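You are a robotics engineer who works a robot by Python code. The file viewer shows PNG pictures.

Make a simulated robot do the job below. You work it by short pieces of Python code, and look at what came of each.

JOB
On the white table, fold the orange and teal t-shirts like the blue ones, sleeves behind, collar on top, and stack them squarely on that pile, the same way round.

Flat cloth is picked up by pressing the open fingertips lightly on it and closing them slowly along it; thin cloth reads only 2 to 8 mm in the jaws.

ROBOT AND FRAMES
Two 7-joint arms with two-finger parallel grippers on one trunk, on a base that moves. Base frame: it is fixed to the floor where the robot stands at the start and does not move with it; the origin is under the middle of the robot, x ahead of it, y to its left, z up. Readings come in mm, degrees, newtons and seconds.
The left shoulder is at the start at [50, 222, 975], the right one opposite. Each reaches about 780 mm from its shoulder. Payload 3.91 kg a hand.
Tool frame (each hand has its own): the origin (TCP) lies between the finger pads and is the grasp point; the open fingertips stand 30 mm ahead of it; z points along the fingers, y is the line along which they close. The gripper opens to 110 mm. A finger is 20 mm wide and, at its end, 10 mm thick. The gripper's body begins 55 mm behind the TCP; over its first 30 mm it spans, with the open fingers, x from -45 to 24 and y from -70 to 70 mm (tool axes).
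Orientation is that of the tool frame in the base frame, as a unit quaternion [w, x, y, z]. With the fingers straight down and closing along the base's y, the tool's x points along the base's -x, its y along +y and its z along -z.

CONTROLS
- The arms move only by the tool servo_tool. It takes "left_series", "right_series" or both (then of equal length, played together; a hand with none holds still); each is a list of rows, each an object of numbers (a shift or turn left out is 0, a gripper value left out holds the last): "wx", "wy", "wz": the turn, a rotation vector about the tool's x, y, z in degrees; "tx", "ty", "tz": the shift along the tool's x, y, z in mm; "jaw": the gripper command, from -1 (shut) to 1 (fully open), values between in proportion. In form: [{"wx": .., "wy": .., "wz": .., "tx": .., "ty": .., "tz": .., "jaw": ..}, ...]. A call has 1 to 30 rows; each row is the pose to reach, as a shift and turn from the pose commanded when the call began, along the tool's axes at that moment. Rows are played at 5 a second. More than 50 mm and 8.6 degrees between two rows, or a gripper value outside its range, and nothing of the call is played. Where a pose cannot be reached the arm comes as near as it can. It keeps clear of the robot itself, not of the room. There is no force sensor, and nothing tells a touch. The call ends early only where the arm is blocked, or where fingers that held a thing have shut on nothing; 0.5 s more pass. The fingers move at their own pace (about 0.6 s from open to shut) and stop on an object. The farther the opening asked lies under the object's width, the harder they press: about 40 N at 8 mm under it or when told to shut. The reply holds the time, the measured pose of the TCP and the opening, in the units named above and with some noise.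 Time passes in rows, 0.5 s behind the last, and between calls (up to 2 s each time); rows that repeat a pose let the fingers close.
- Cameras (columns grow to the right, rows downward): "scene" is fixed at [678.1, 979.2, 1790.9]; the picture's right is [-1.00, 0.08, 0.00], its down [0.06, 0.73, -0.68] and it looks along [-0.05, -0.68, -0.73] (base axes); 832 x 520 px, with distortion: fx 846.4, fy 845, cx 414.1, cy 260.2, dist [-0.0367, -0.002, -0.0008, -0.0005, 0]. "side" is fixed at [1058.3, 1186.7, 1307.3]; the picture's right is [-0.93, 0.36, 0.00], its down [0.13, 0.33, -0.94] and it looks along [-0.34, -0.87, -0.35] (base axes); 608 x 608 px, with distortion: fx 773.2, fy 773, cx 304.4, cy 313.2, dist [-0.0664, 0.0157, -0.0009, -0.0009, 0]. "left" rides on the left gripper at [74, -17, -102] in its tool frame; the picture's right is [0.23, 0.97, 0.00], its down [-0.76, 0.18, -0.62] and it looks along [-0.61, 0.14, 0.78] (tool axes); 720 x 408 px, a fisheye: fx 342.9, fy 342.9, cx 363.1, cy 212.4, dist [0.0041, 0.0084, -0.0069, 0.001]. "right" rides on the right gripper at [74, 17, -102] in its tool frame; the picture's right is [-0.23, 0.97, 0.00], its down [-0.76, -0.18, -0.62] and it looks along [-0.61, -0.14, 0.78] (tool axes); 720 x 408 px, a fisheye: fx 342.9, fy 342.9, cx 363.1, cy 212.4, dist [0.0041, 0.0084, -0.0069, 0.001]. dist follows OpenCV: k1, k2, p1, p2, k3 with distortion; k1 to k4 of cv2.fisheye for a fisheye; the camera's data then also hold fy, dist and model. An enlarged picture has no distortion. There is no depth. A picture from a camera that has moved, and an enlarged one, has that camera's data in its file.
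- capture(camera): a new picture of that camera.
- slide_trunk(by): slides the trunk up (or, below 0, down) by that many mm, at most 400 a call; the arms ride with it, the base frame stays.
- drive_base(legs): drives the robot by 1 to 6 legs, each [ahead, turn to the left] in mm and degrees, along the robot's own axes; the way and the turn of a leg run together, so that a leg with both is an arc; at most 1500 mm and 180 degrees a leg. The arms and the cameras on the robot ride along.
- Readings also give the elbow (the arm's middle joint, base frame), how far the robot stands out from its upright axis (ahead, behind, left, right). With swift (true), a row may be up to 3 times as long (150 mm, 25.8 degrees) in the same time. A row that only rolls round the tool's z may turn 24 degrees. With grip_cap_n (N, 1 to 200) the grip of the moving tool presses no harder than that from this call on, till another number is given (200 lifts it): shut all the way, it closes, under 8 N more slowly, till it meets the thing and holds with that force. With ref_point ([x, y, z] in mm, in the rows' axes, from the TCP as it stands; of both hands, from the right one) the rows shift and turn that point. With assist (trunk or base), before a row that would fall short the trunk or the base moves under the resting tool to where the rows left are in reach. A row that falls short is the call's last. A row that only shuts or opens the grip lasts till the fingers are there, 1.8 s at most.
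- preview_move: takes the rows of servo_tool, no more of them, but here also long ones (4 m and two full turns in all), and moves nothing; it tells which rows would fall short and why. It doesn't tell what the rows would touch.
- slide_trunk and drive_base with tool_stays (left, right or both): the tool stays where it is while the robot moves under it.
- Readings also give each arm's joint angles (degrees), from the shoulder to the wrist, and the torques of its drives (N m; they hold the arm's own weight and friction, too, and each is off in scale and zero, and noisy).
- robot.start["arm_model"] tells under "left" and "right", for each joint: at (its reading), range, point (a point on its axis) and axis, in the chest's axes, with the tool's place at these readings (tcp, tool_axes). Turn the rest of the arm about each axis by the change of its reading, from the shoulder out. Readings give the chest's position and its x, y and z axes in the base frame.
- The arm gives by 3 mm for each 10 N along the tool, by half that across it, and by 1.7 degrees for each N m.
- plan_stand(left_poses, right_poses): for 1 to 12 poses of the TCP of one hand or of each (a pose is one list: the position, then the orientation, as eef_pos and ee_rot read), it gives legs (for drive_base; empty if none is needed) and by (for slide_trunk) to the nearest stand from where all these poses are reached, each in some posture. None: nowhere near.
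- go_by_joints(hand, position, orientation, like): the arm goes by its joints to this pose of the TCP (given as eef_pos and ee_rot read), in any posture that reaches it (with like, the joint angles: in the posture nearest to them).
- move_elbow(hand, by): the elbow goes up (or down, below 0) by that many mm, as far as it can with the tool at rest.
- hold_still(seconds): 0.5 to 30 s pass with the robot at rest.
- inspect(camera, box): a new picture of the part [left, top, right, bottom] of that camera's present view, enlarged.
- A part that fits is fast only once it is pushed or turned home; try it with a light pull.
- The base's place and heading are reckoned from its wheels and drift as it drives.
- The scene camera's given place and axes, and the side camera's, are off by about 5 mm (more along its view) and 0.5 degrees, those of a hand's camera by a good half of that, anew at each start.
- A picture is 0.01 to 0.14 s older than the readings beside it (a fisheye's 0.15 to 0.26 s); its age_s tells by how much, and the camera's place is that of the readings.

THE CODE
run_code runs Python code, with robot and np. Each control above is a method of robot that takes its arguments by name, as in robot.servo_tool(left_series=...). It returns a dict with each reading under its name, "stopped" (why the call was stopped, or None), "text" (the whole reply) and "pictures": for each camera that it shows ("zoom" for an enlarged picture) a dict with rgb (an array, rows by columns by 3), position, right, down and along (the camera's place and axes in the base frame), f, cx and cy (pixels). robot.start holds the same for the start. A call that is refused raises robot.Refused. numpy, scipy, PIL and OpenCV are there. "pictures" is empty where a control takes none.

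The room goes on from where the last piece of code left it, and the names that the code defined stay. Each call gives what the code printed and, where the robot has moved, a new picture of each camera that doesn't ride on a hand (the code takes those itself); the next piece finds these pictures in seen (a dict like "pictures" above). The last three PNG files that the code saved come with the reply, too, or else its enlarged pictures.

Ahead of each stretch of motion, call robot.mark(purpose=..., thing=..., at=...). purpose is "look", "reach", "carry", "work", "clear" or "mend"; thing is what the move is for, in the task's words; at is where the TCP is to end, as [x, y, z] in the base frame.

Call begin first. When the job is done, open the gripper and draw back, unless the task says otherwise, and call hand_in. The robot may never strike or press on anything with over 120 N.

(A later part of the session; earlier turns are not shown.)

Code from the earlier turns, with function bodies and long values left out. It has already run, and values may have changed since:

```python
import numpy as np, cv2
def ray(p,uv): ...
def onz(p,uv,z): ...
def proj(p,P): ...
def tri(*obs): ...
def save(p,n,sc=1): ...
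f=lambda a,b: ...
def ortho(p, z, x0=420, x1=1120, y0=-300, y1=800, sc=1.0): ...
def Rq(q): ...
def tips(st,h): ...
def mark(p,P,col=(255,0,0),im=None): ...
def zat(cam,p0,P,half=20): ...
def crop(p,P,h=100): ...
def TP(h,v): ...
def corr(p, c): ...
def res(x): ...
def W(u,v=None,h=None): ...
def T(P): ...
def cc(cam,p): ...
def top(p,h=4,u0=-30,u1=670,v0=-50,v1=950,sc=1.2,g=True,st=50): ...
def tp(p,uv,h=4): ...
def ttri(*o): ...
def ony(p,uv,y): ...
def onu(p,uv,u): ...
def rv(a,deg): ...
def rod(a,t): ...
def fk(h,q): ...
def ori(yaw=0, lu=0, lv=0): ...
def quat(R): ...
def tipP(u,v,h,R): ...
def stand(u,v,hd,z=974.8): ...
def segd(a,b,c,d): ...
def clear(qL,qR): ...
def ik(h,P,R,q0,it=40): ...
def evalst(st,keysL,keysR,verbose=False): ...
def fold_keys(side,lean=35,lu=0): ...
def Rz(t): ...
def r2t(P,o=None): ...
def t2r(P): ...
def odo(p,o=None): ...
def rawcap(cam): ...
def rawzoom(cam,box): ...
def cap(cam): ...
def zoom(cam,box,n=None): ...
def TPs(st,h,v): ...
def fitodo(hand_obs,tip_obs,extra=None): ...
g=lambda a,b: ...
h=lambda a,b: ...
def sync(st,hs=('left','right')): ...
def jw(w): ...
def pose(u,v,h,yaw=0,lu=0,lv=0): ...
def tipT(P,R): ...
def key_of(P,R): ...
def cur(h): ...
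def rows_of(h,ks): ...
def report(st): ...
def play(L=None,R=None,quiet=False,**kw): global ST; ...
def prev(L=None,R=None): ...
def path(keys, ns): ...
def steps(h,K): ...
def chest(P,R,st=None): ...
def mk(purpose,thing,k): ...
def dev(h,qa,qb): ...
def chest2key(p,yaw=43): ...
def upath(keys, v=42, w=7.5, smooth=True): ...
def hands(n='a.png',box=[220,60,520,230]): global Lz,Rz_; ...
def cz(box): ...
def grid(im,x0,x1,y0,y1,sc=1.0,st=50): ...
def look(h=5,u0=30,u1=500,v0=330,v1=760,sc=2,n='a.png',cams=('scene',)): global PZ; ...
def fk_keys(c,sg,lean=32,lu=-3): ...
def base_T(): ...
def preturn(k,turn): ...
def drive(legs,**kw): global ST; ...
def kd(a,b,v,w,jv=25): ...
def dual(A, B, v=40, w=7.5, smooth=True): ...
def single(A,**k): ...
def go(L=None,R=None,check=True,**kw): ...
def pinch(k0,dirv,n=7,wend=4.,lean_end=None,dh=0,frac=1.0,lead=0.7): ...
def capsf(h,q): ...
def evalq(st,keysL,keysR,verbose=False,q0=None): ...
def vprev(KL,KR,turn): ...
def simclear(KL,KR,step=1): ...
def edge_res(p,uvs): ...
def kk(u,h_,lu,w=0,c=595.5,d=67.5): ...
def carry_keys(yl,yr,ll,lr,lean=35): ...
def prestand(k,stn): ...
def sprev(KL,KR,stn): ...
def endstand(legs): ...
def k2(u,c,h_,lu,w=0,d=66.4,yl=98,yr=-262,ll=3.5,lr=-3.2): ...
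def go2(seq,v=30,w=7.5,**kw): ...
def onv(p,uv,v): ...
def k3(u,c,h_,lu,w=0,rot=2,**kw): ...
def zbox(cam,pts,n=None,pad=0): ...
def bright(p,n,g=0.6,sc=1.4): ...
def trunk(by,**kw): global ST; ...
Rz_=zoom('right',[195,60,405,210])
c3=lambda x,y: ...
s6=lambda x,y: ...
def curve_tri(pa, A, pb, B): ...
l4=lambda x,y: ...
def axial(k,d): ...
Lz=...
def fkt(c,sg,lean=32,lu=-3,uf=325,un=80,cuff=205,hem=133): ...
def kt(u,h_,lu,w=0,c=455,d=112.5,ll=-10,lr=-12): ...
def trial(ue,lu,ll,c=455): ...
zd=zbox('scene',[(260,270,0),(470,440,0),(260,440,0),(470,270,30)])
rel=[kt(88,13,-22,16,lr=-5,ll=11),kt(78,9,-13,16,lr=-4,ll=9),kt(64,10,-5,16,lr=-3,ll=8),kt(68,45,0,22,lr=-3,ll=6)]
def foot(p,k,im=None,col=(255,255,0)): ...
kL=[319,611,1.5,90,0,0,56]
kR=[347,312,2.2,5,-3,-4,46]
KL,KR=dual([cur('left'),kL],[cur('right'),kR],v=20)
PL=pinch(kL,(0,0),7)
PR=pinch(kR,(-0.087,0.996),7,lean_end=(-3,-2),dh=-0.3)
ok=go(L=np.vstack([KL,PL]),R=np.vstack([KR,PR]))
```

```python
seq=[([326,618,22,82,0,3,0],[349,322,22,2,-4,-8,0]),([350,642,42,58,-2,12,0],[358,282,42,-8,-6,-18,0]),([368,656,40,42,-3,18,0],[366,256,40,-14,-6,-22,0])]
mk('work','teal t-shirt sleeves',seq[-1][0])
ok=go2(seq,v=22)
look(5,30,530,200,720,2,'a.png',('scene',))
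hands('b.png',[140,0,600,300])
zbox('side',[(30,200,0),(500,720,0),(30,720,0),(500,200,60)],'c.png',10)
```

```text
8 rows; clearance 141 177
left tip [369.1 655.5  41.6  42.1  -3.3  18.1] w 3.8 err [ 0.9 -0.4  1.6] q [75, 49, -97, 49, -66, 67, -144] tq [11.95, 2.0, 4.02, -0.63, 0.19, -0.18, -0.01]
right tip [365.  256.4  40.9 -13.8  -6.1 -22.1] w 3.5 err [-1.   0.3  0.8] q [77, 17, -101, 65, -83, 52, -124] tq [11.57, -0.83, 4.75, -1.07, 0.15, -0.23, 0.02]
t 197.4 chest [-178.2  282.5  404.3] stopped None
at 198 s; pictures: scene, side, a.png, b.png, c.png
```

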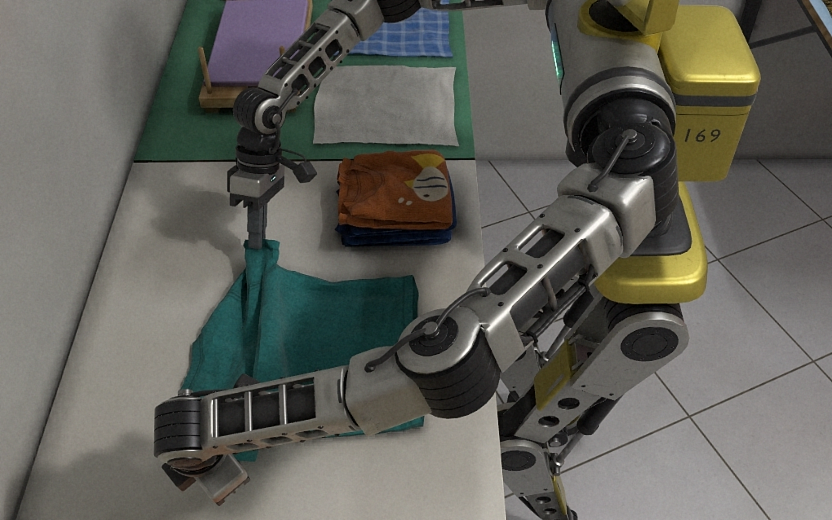

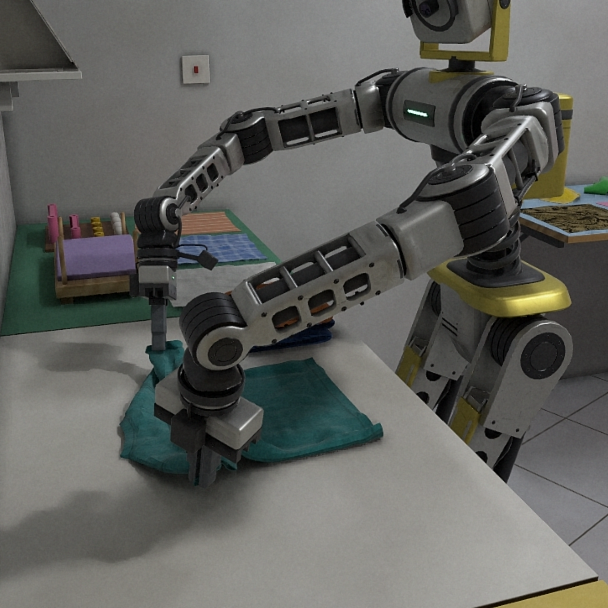

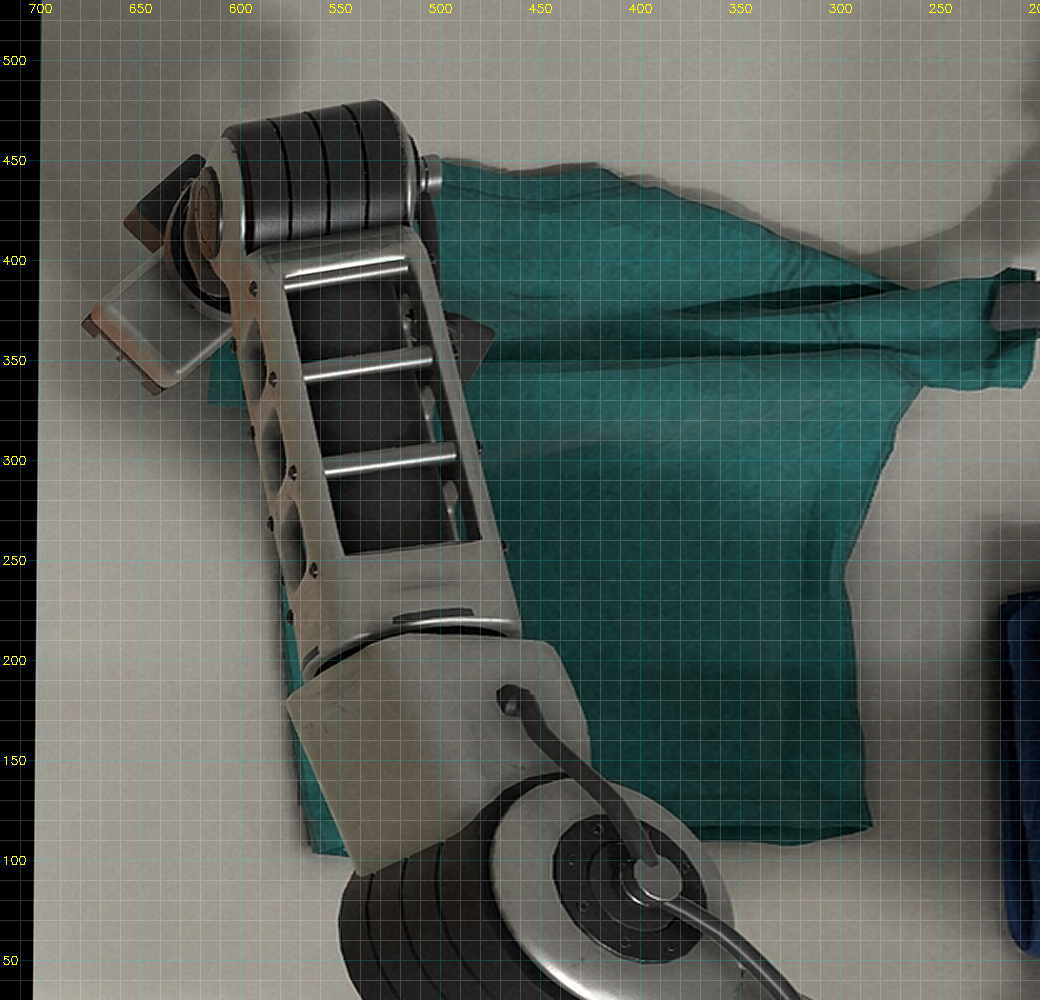

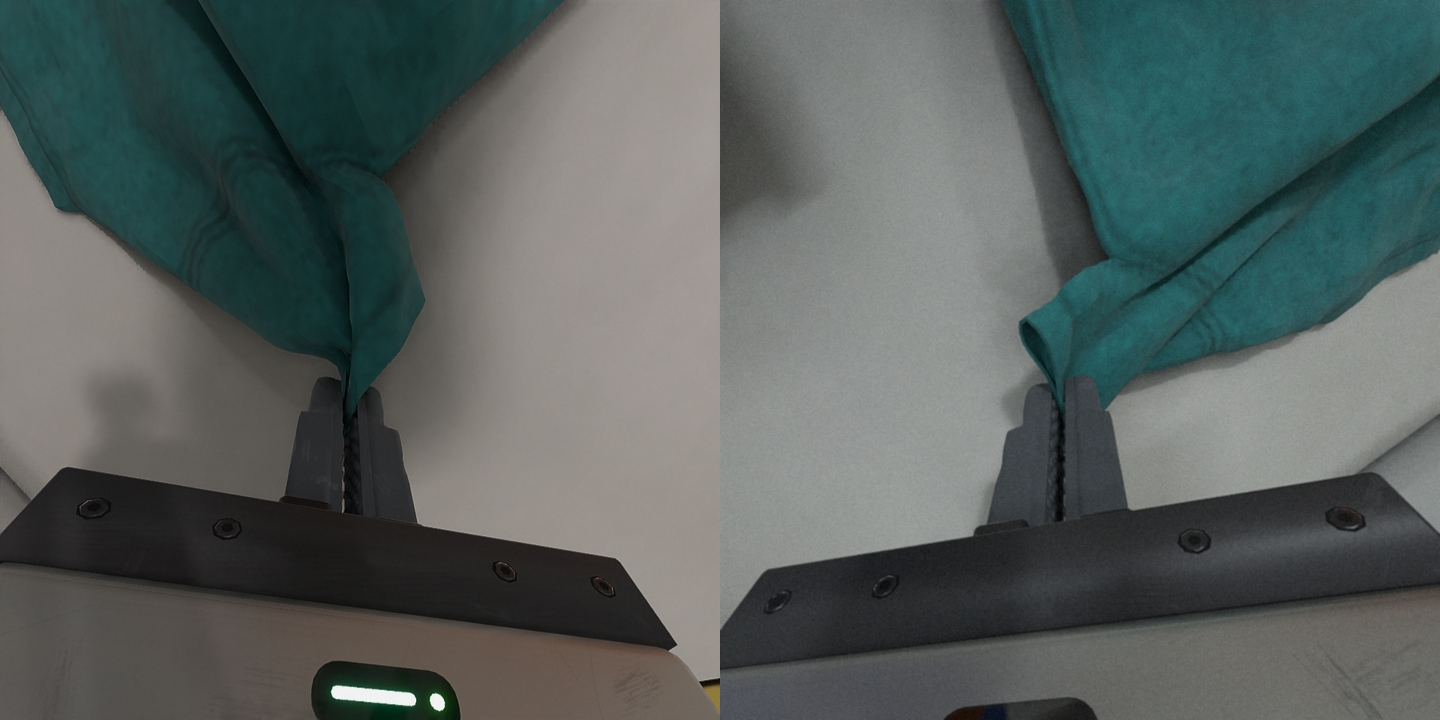

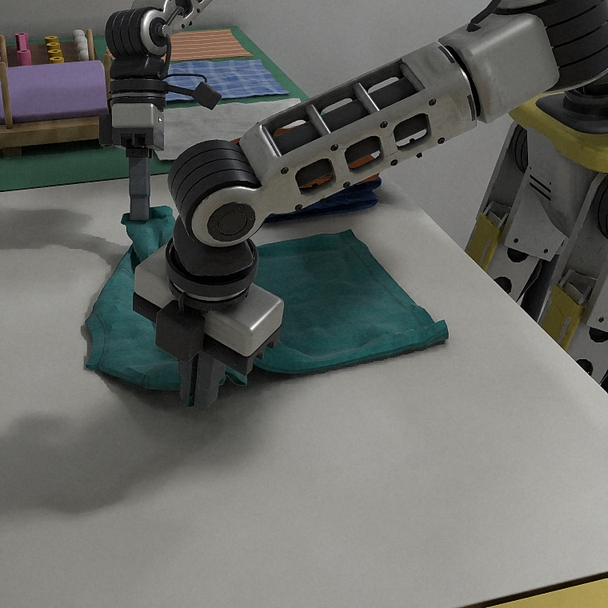

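```python
seq=[([345,656,34,44,-3,20,0],[343,258,34,-20,-6,-24,0]),([326,654,20,46,-3,22,0],[322,261,20,-26,-6,-26,0]),([320,652,12,46,-3,22,0],[316,263,12,-28,-6,-26,0])]
mk('work','teal t-shirt sleeves',seq[-1][0])
ok=go2(seq,v=16)
look(5,30,530,200,720,2,'a.png',('scene',))
hands('b.png',[140,0,600,300])
zbox('side',[(30,200,0),(500,720,0),(30,720,0),(500,200,60)],'c.png',10)
```

```text
5 rows; clearance 334 204
left tip [321.1 652.3  13.4  46.2  -3.1  21.9] w 3.8 err [1.  0.2 1.4] q [72, 58, -100, 61, -62, 60, -140] tq [10.5, 1.62, 4.72, -0.75, 0.43, 0.02, -0.05]
right tip [315.  262.8  12.9 -27.8  -5.8 -26.1] w 3.2 err [-1.  -0.2  0.9] q [75, 23, -105, 78, -86, 42, -103] tq [10.32, -0.42, 5.08, -0.32, 0.29, -0.33, -0.1]
t 199.1 chest [-178.2  282.5  403.7] stopped None
at 199 s; pictures: scene, side, a.png, b.png, c.png
```

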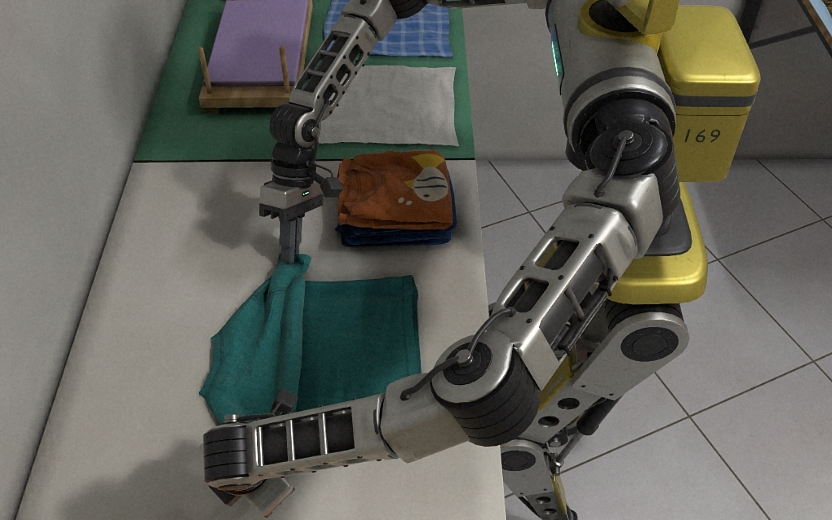

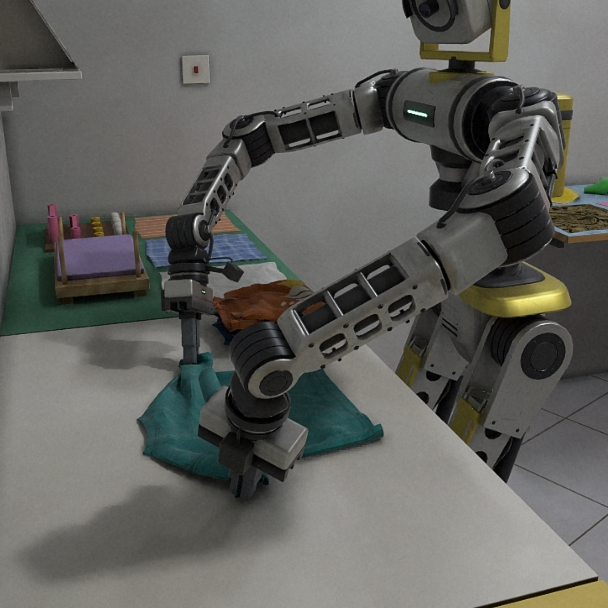

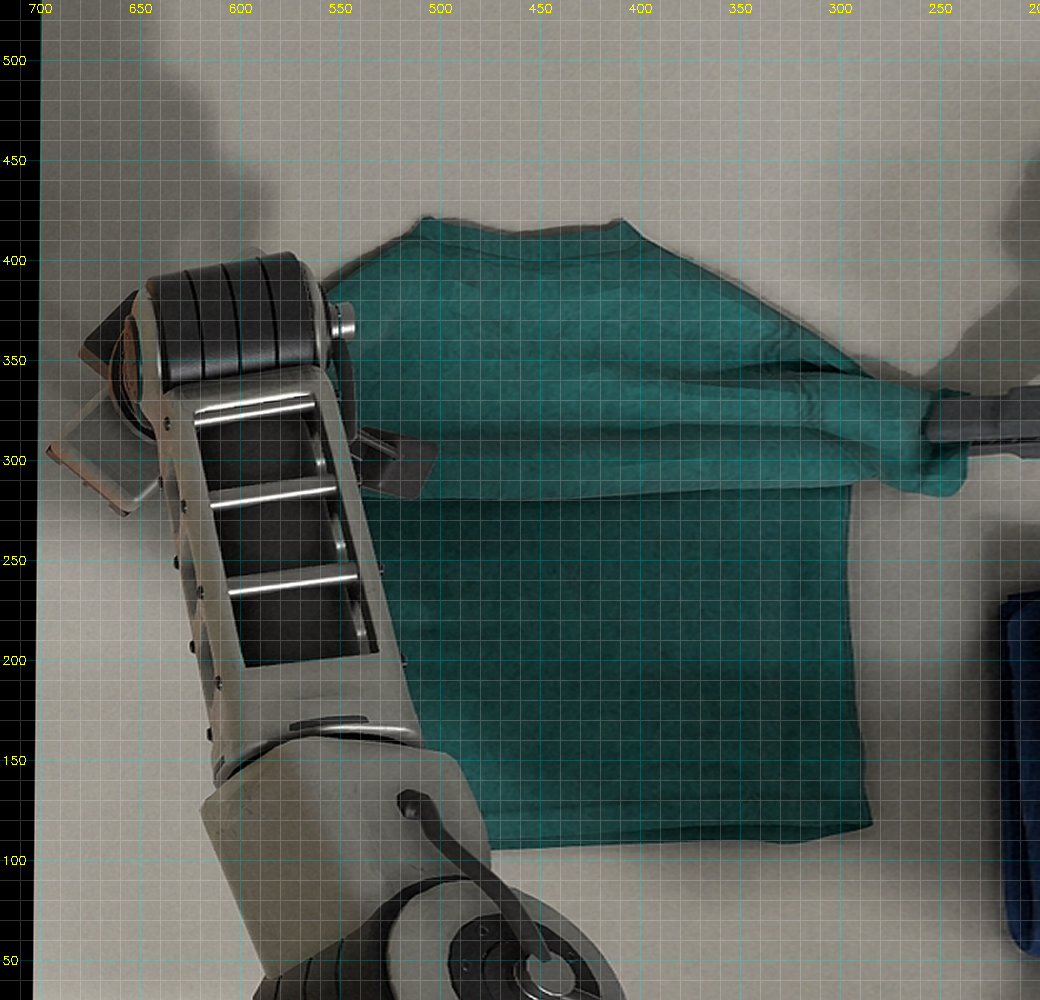

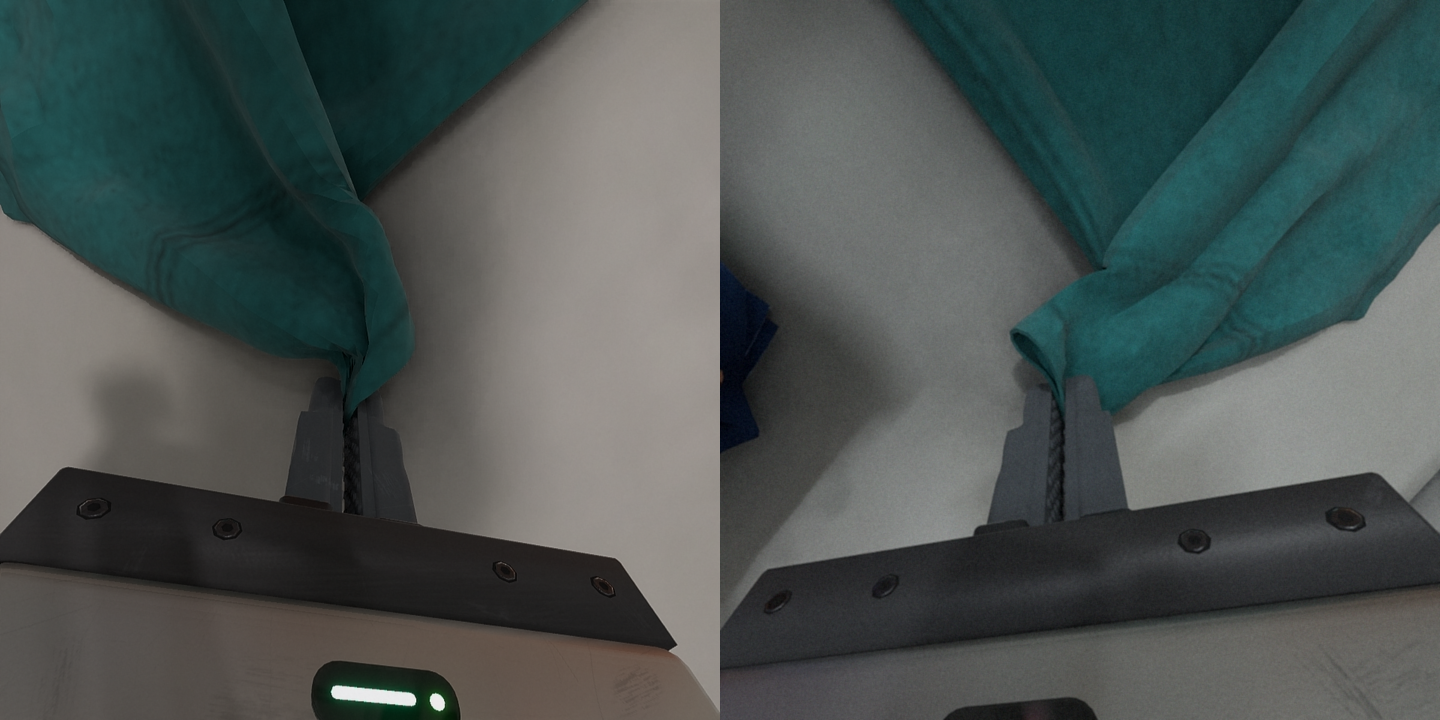

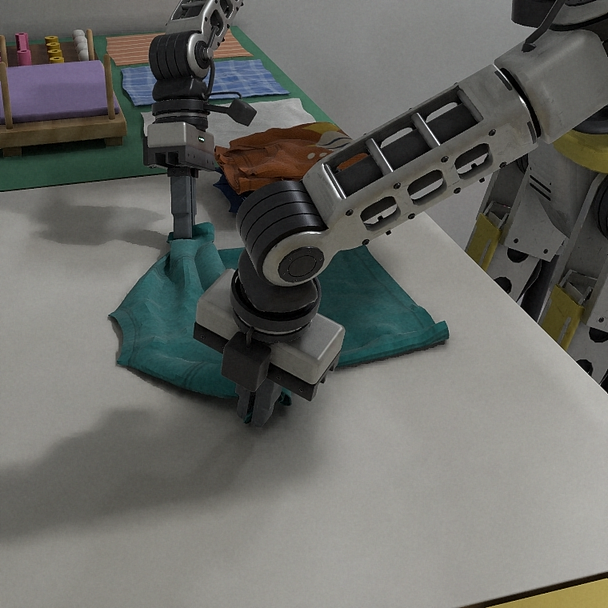

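```python
cL,cR=cur('left'),cur('right')
oL=cL.copy();oL[6]=24;oR=cR.copy();oR[6]=24
aL=axial(oL,38);aR=axial(oR,38);aL[6]=30;aR[6]=30
print(aL,aR)
bL=[360,580,80,18,-8,6,70];bR=[240,330,85,-10,-3,-8,70]
eL=[388,458,30,0,-13,0,104];eR=[128,425,30,3.5,0,0,104]
fL=[388,458,1.3,0,-13,0,104];fR=[128,425,1.3,3.5,0,0,104]
gL=[410,455,1.3,0,-13,0,104];gR=[82,452,1.3,0,0,0,104]
KL,KR=dual([cL,oL,aL,bL,eL,fL,gL],[cR,oR,aR,bR,eR,fR,gR],v=40)
print(len(KL),simclear(KL,KR,2));prev(KL,KR)
```

```text
[318.1 666.2  47.2  46.   -3.   22.   30. ] [312.2 246.4  46.  -28.   -6.  -26.   30. ]
14 [(334, 208, 0), (334, 211, 0), (264, 204, 0), (166, 194, 0), (83, 182, 0), (82, 169, 0), (87, 145, 0)]
every row is in reach
at 199 s; pictures: scene, side
```

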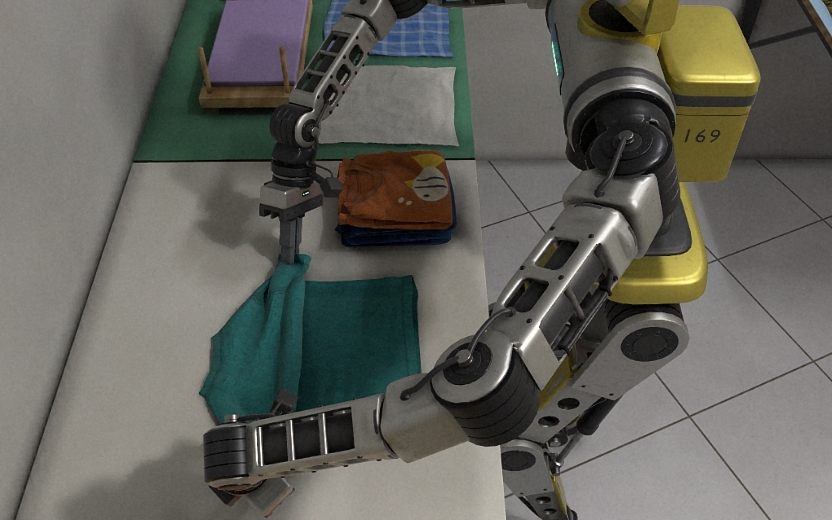

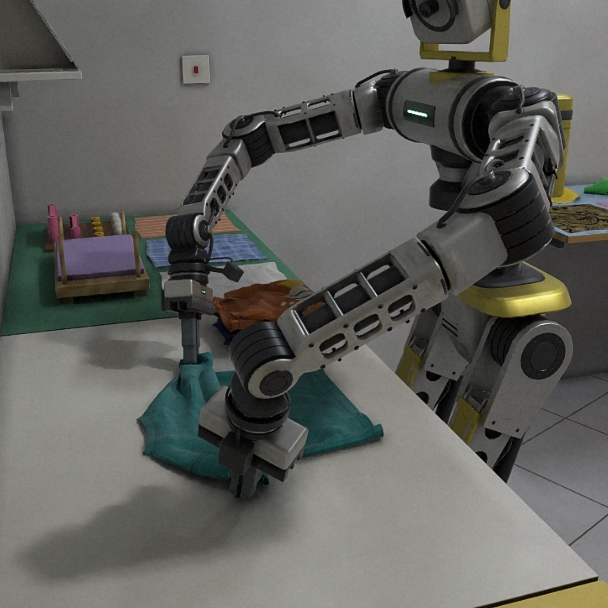

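```python
KL,KR=dual([oL,aL],[oR,aR],v=18)
mk('clear','teal t-shirt sleeves',aL)
ok=go(L=np.vstack([[oL],KL]),R=np.vstack([[oR],KR]),quiet=True)
if ok:
    eL=[388,458,34,0,-12,0,104];eR=[128,425,34,3.5,0,0,104]
    mk('reach','teal t-shirt',eL)
    ok=go2([(bL,bR),(eL,eR)],v=42)
    look(5,30,530,200,720,2,'a.png',('scene',))
    pl=cap('left');pr=cap('right');save(np.vstack([foot(pl,[388,458,3,0,-12,0,104]),foot(pr,[128,425,3,3.5,0,0,104])]),'b.png',1.5)
```

```text
10 rows; clearance 80 166
left tip [388.9 457.7  35.    0.1 -11.9   0. ] w 103.7 err [ 1.  -0.3  1.1] q [83, 31, -109, 74, -100, 59, -130] tq [14.0, 0.0, 5.14, -0.13, -0.11, -0.12, 0.09]
right tip [126.6 424.9  34.7   3.7  -0.2  -0. ] w 104.3 err [-1.5 -0.1  0.7] q [84, -18, -114, 80, -92, 67, -85] tq [8.61, -1.35, 4.96, -0.72, 0.09, -0.04, -0.03]
t 203.6 chest [-178.2  282.5  403.9] stopped None
at 204 s; pictures: scene, side, a.png, b.png
```

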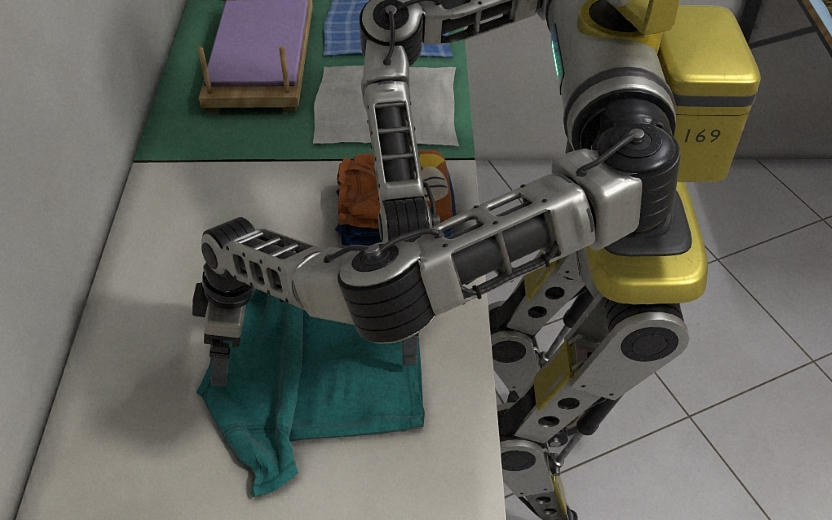

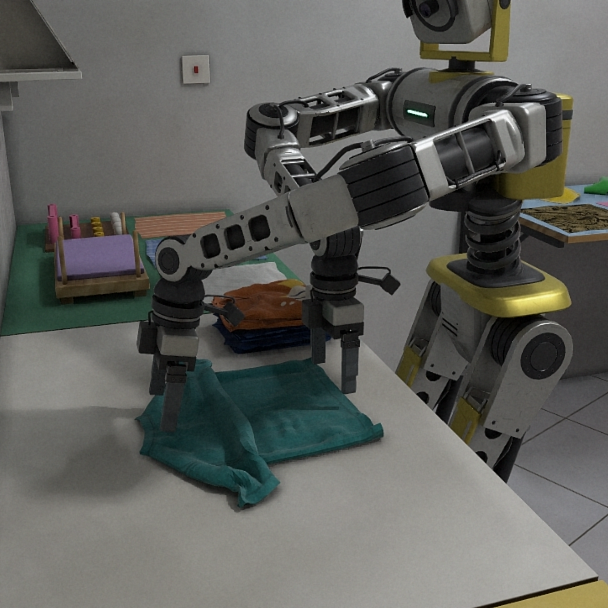

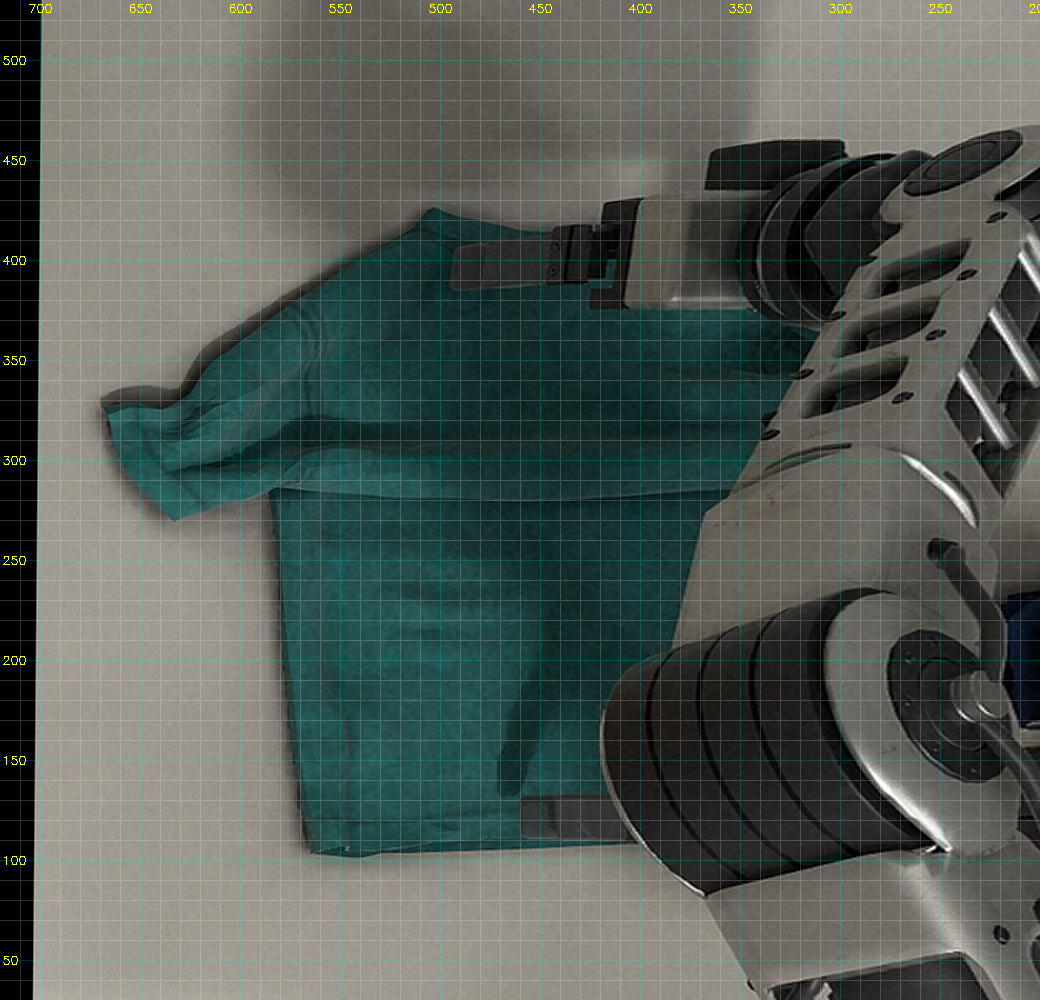

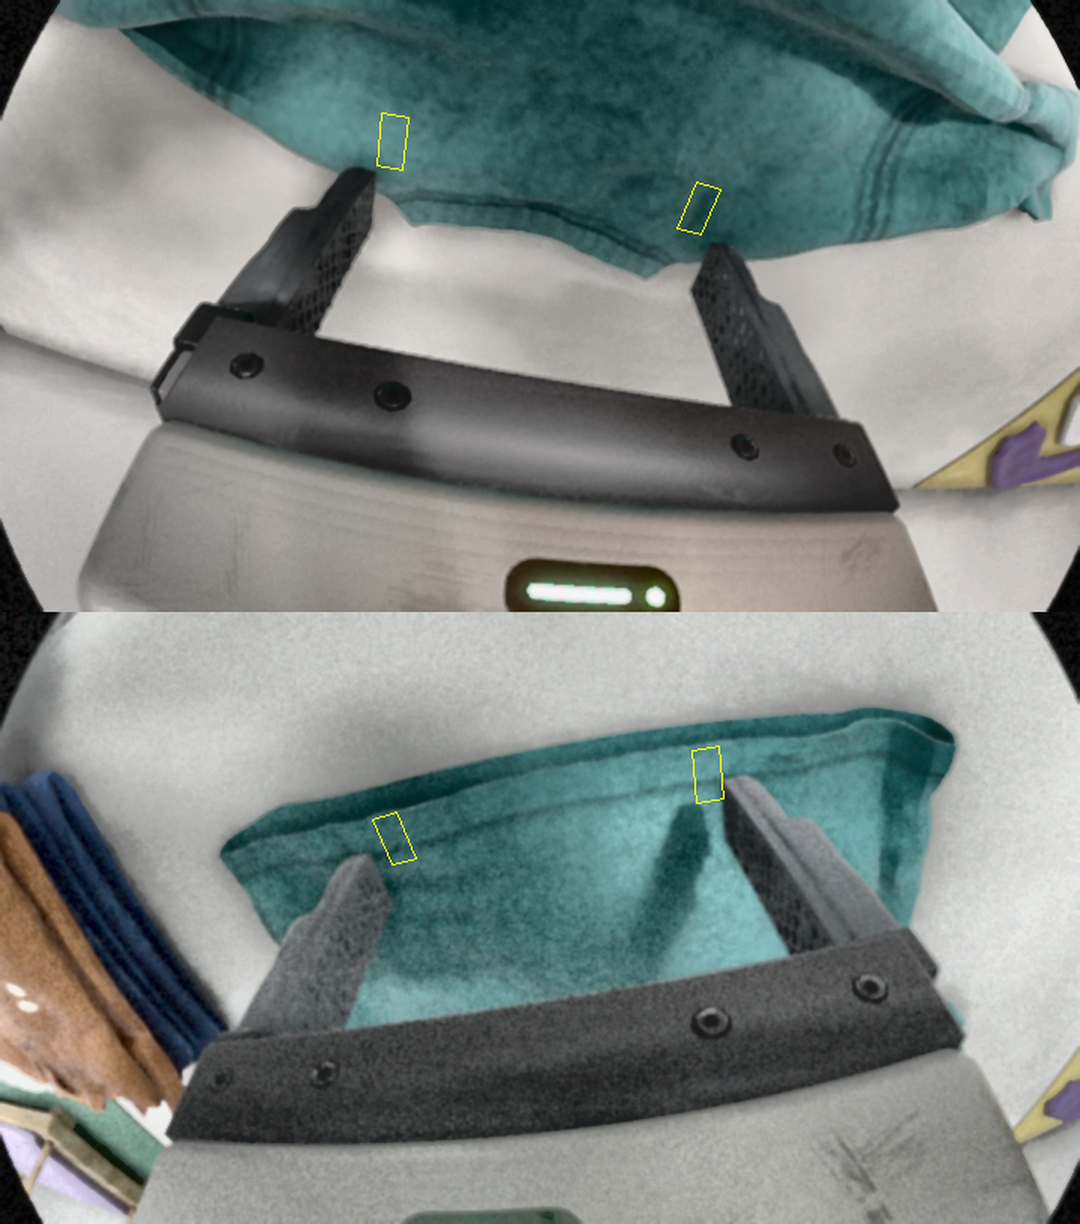

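```python
fL=[385,458,3.2,0,-12,0,104];fR=[131,425,1.4,3.5,0,0,104]
gL=[406,456,3.2,0,-12,0,104];gR=[88,454,1.4,0,0,0,104]
K1L,K1R=dual([cur('left'),fL],[cur('right'),fR],v=16)
K2L,K2R=dual([fL,gL],[fR,gR],v=9)
mk('work','teal t-shirt',gL)
ok=go(L=np.vstack([K1L,K2L]),R=np.vstack([K1R,K2R]))
look(5,30,530,200,720,2,'a.png',('scene',))
pl=cap('left');pr=cap('right');save(np.vstack([bright(pl,None),bright(pr,None)]),'b.png',1.5)
bright(zbox('side',[(30,200,0),(500,720,0),(30,720,0),(500,200,60)]),'c.png',sc=1.6)
```

```text
left tip [406.7 455.5   5.5   0.2 -11.9  -0.1] w 103.7 err [ 0.8 -0.6  2.4] q [78, 26, -108, 63, -98, 56, -135] tq [12.66, -0.98, 3.93, -0.85, -0.14, -0.34, 0.02]
right tip [ 87.5 453.    3.6   0.2   0.1   0.1] w 104.3 err [-0.5 -1.   2.2] q [70, -22, -110, 76, -105, 74, -79] tq [6.44, -3.32, 4.85, 0.37, 0.13, 0.04, -0.05]
t 206.0 chest [-178.5  282.4  404.1] stopped None
at 206 s; pictures: scene, side, a.png, b.png, c.png
```

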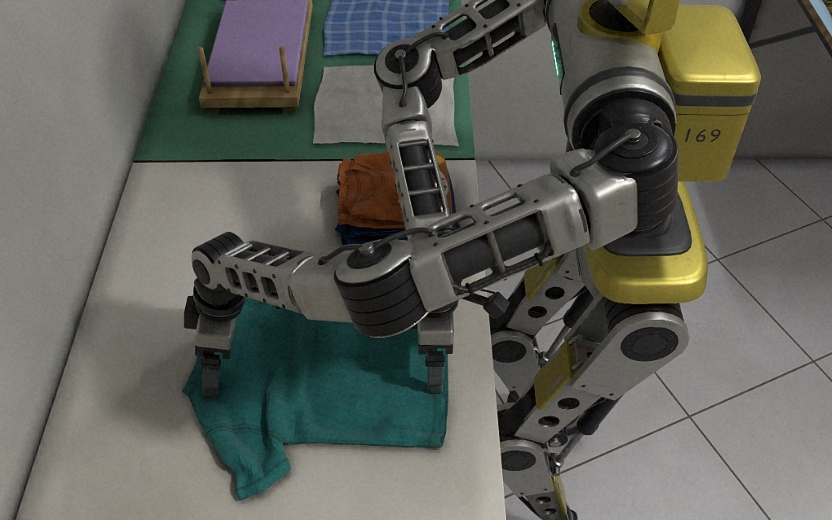

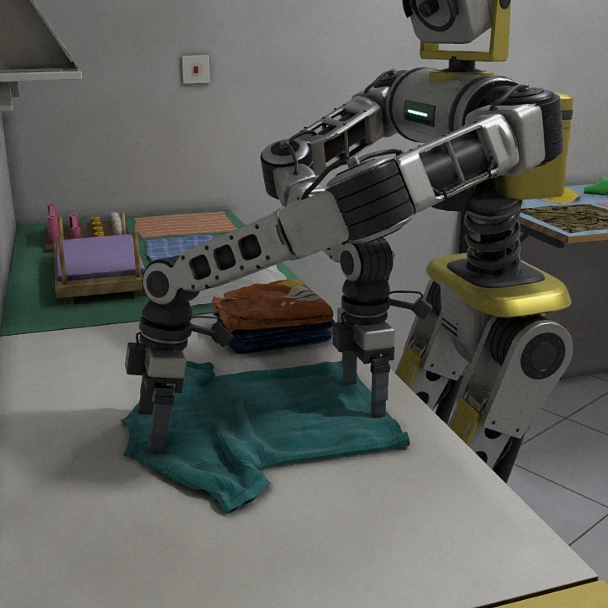

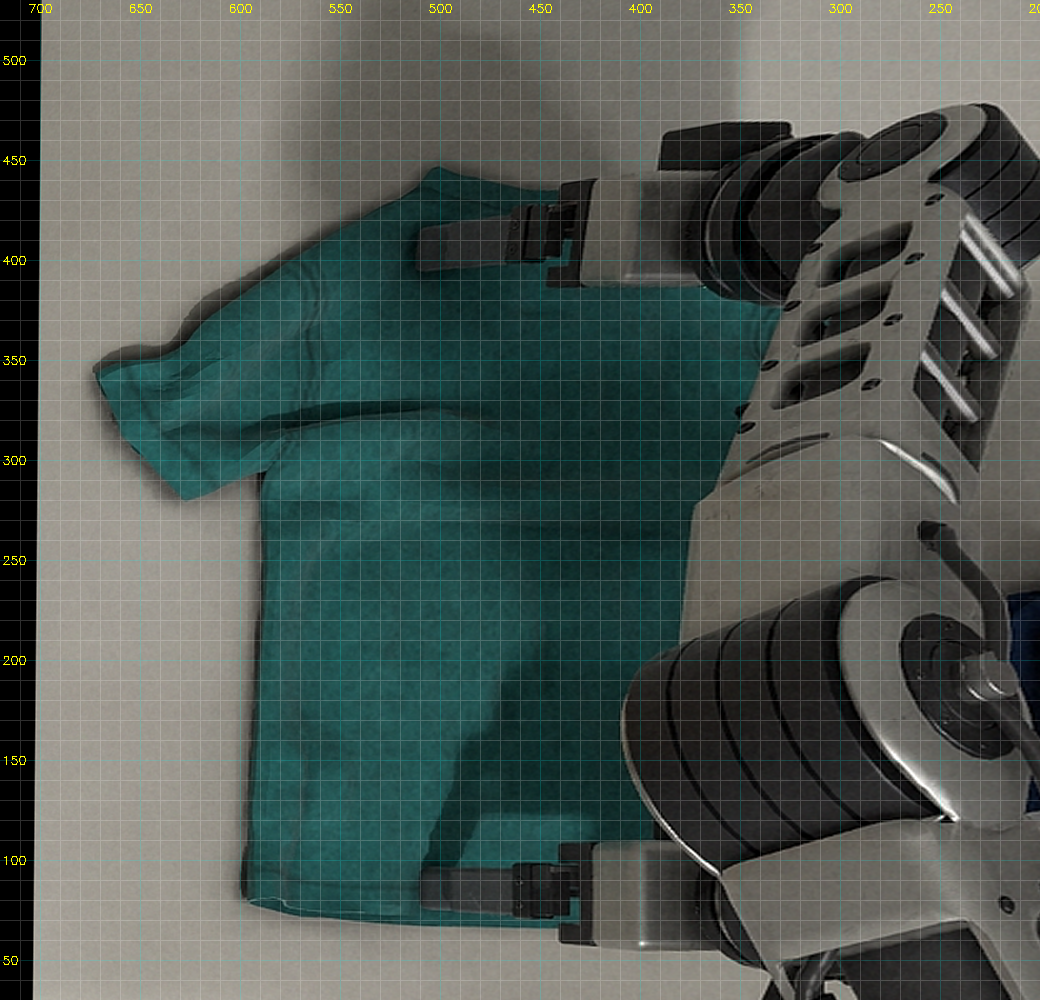

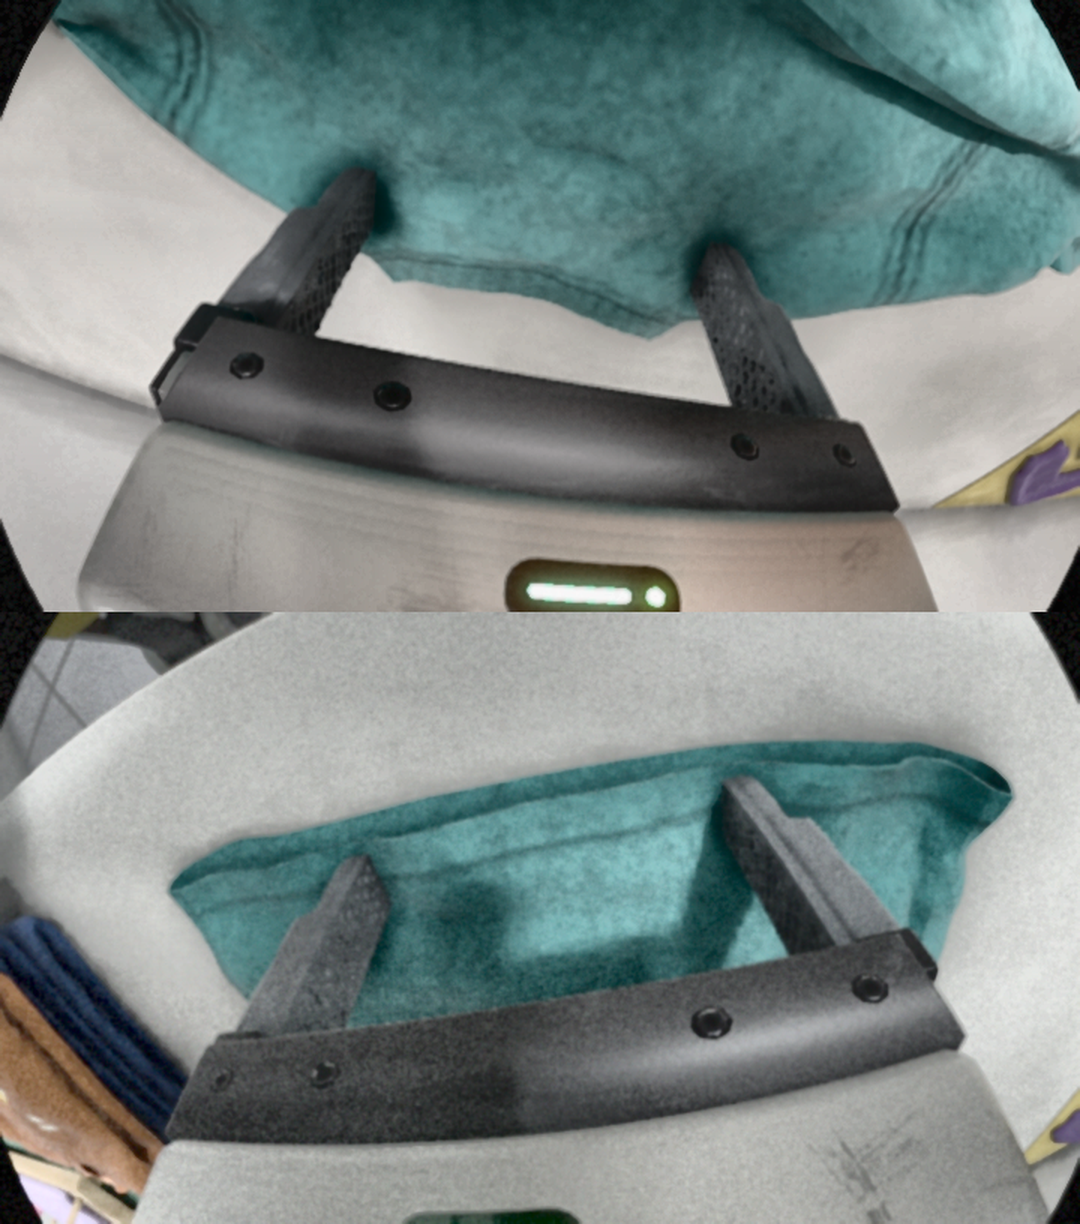

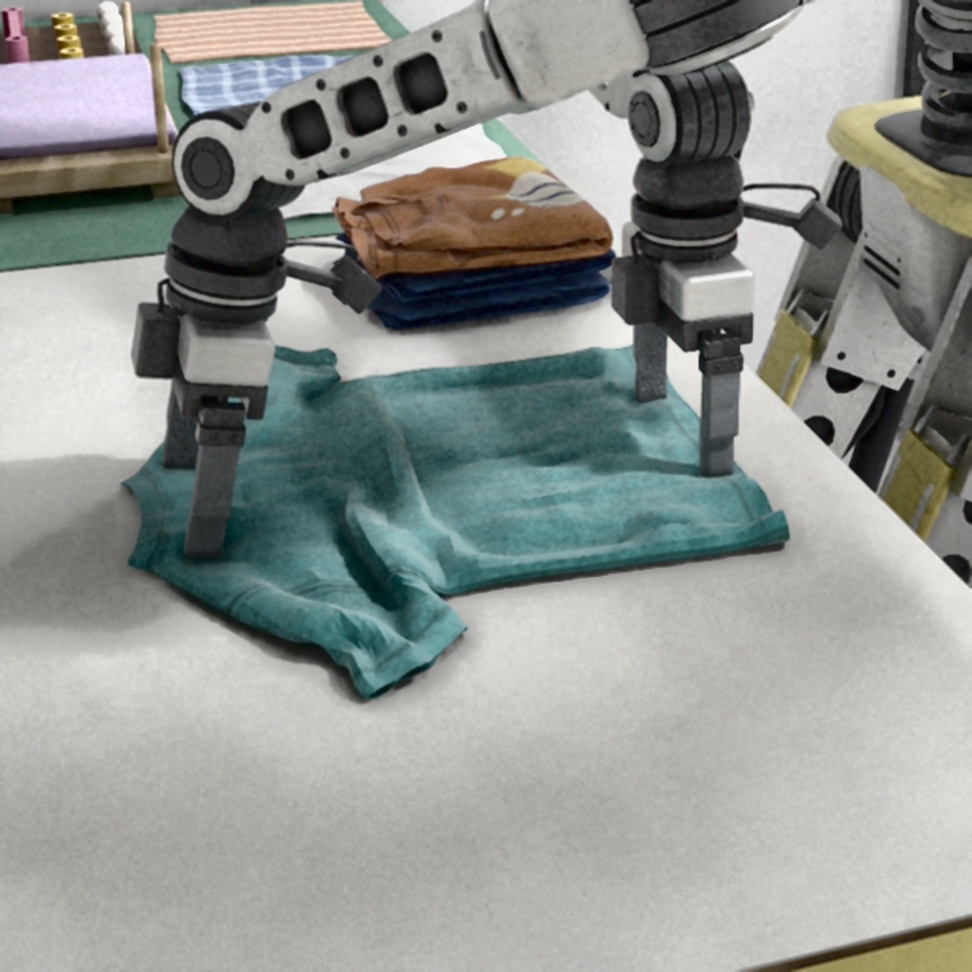

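```python
farL=[(323,652,1,30,-3,4),(334,633,1,30,-3,2),(334,600,55,18,-3,-4),(334,545,82,0,-3,-15),(334,490,55,-18,-3,-26),(334,463,22,-28,-3,-32)]
nearL=[(90,590,0,0,0,4),(90,572,0,0,0,2),(90,563,24,0,0,-4),(90,545,38,0,0,-15),(90,522,30,0,0,-26),(90,509,17,0,0,-32)]
for u_,v_ in ((-185,281),(-195,279)):
    print(u_,[(hd_,evalq((u_,v_,hd_),nearL,farL)) for hd_ in (48,51,54,57,60)])
evalq((-190,280,54),nearL,farL,True)
```

```text
-185 [(48, (0, 88, 101, 25)), (51, (0, 90, 94, 36)), (54, (0, 90, 86, 45)), (57, (0, 90, 78, 51)), (60, (5, 90, 71, 57))]
-195 [(48, (0, 65, 110, 8)), (51, (0, 90, 102, 30)), (54, (0, 90, 93, 40)), (57, (0, 90, 85, 48)), (60, (8, 90, 79, 54))]
[ 100.    7.  -98.   85.  -76.   82. -158.] [  99.   15. -107.   42.  -77.   90. -131.] 0 0 0 0 90 192
[ 100.    5.  -97.   88.  -78.   83. -153.] [  99.   23. -105.   52.  -79.   88. -128.] 0 0 0 0 100 190
[ 105.    2.  -97.   90.  -79.   86. -148.] [ 106.   35. -103.   70.  -79.   87. -111.] 0 0 0 0 99 187
[ 111.   -4.  -99.   92.  -81.   89. -140.] [ 111.   54. -100.   92.  -81.   81.  -88.] 0 0 0 0 99 154
[ 115.  -13. -103.   93.  -84.   91. -132.] [107.  73. -99. 110. -86.  69. -71.] 0 0 0 0 107 119
[ 115.  -19. -105.   92.  -86.   93. -127.] [100.  84. -99. 117. -90.  59. -65.] 0 0 0 0 113 90
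at 206 s; pictures: none, as the robot has not moved
```

```python
hL=[409,455,3.2,0,-12,0,104];hR=[78,455,1.4,0,0,0,104]
legs=[[-13,52.5]];stn=endstand(legs);print(stn)
tR=prestand([318,640,105,30,-6,0,48],stn);tL=prestand([95,590,115,0,0,4,40],stn);print(tL,tR)
uL=[407,455,40,0,-12,0,100];uR=[82,450,40,0,0,0,100]
mL=[385,430,100,-15,-8,2,75];mR=[170,250,135,-8,-3,0,70]
K1L,K1R=dual([cur('left'),hL],[cur('right'),hR],v=8)
K2L,K2R=dual([hL,uL,mL,tL],[hR,uR,mR,tR],v=42)
print(len(K1L),len(K2L),simclear(K2L,K2R,1));prev(K2L,K2R)
```

```text
(np.float64(-189.87609977407226), np.float64(277.13149572985907), np.float64(50.98784170998401))
[243.2 246.8 115.  -52.5   3.2   2.4  40. ] [418.6 100.4 105.  -22.5  -3.7   4.8  48. ]
3 15 [(76, 135, 0), (78, 129, 0), (100, 127, 0), (129, 123, 0), (136, 120, 0), (138, 125, 0), (144, 141, 0), (147, 168, 0), (126, 191, 0), (99, 204, 0), (78, 209, 0), (76, 206, 0), (60, 202, 0), (59, 198, 0), (68, 195, 0)]
every row is in reach
at 206 s; pictures: scene, side
```

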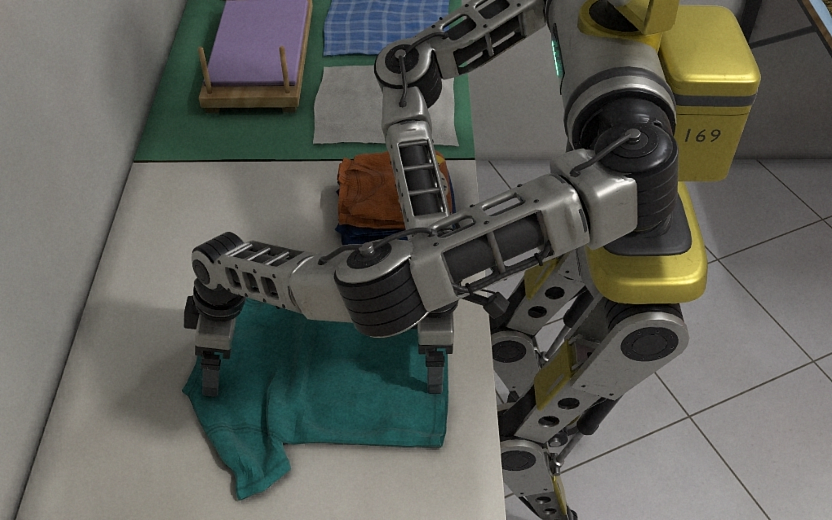

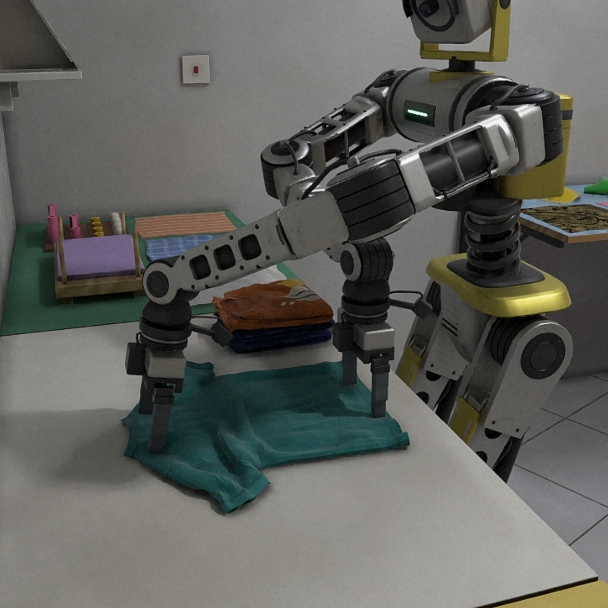

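```python
uL=[405,460,40,0,-12,0,100];uR=[82,448,38,0,0,0,100]
mL=[290,585,80,10,-6,4,70];mR=[170,405,70,5,-3,-3,72]
tL=[105,595,80,12,0,6,40];tR=[290,410,75,10,-10,-8,48]
K1L,K1R=dual([cur('left'),hL],[cur('right'),hR],v=8)
K2L,K2R=dual([hL,uL,mL,tL],[hR,uR,mR,tR],v=42)
sc_=simclear(K2L,K2R,1);print(len(K1L),len(K2L),sc_)
print([(hd_,evalq((-178-hd_/4,282,hd_),[tL[:6]],[tR[:6]])) for hd_ in (0,15,30,51)])
if min(x[0] for x in sc_)>12:
    mk('work','teal t-shirt',hL)
    ok=go(L=K1L,R=K1R,quiet=True)
    if ok:
        mk('reach','teal t-shirt left sleeve and hem corner',tL)
        ok=go(L=K2L,R=K2R)
    if ok:
        trunk(-210,tool_stays='both')
        look(5,30,530,200,720,2,'a.png',('scene',))
```

```text
3 11 [(78, 136, 0), (98, 138, 0), (113, 147, 0), (102, 159, 0), (94, 168, 0), (89, 177, 0), (85, 177, 0), (79, 177, 0), (95, 177, 0), (127, 176, 0), (143, 176, 0)]
[(0, (0, 143, 122, 69)), (15, (0, 143, 156, 87)), (30, (0, 143, 199, 102)), (51, (0, 143, 193, 80))]
left tip [105.9 594.8  80.4  12.1  -0.3   5.6] w 39.7 err [ 0.7 -0.4  0.5] q [85, 90, -110, 132, -104, 67, -123] tq [4.23, -0.56, 4.12, 1.01, 0.19, -0.04, 0.0]
right tip [289.5 409.7  75.9  10.   -9.8  -8.1] w 47.4 err [-0.4 -0.4  0.9] q [81, -8, -101, 66, -102, 67, -114] tq [10.0, -1.82, 4.76, -0.86, -0.02, -0.24, -0.02]
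t 209.9 chest [-178.1  282.4  404.8] stopped None
None [-215.0, 267.0]
left tip [106.3 595.   81.9  12.1  -0.3   5.7] w 39.7 err [0. 0. 0.] q [114, 90, -89, 132, -69, 104, -120] tq [3.64, -4.07, 3.73, -1.35, -0.02, -0.23, -0.02]
right tip [289.6 409.7  77.1   9.9  -9.9  -8.2] w 47.4 err [0. 0. 0.] q [101, -7, -86, 67, -88, 86, -116] tq [9.46, 0.58, 4.76, -1.74, -0.1, -0.2, -0.02]
t 213.7 chest [-178.2  282.5  195.9] stopped None
at 214 s; pictures: scene, side, a.png
```

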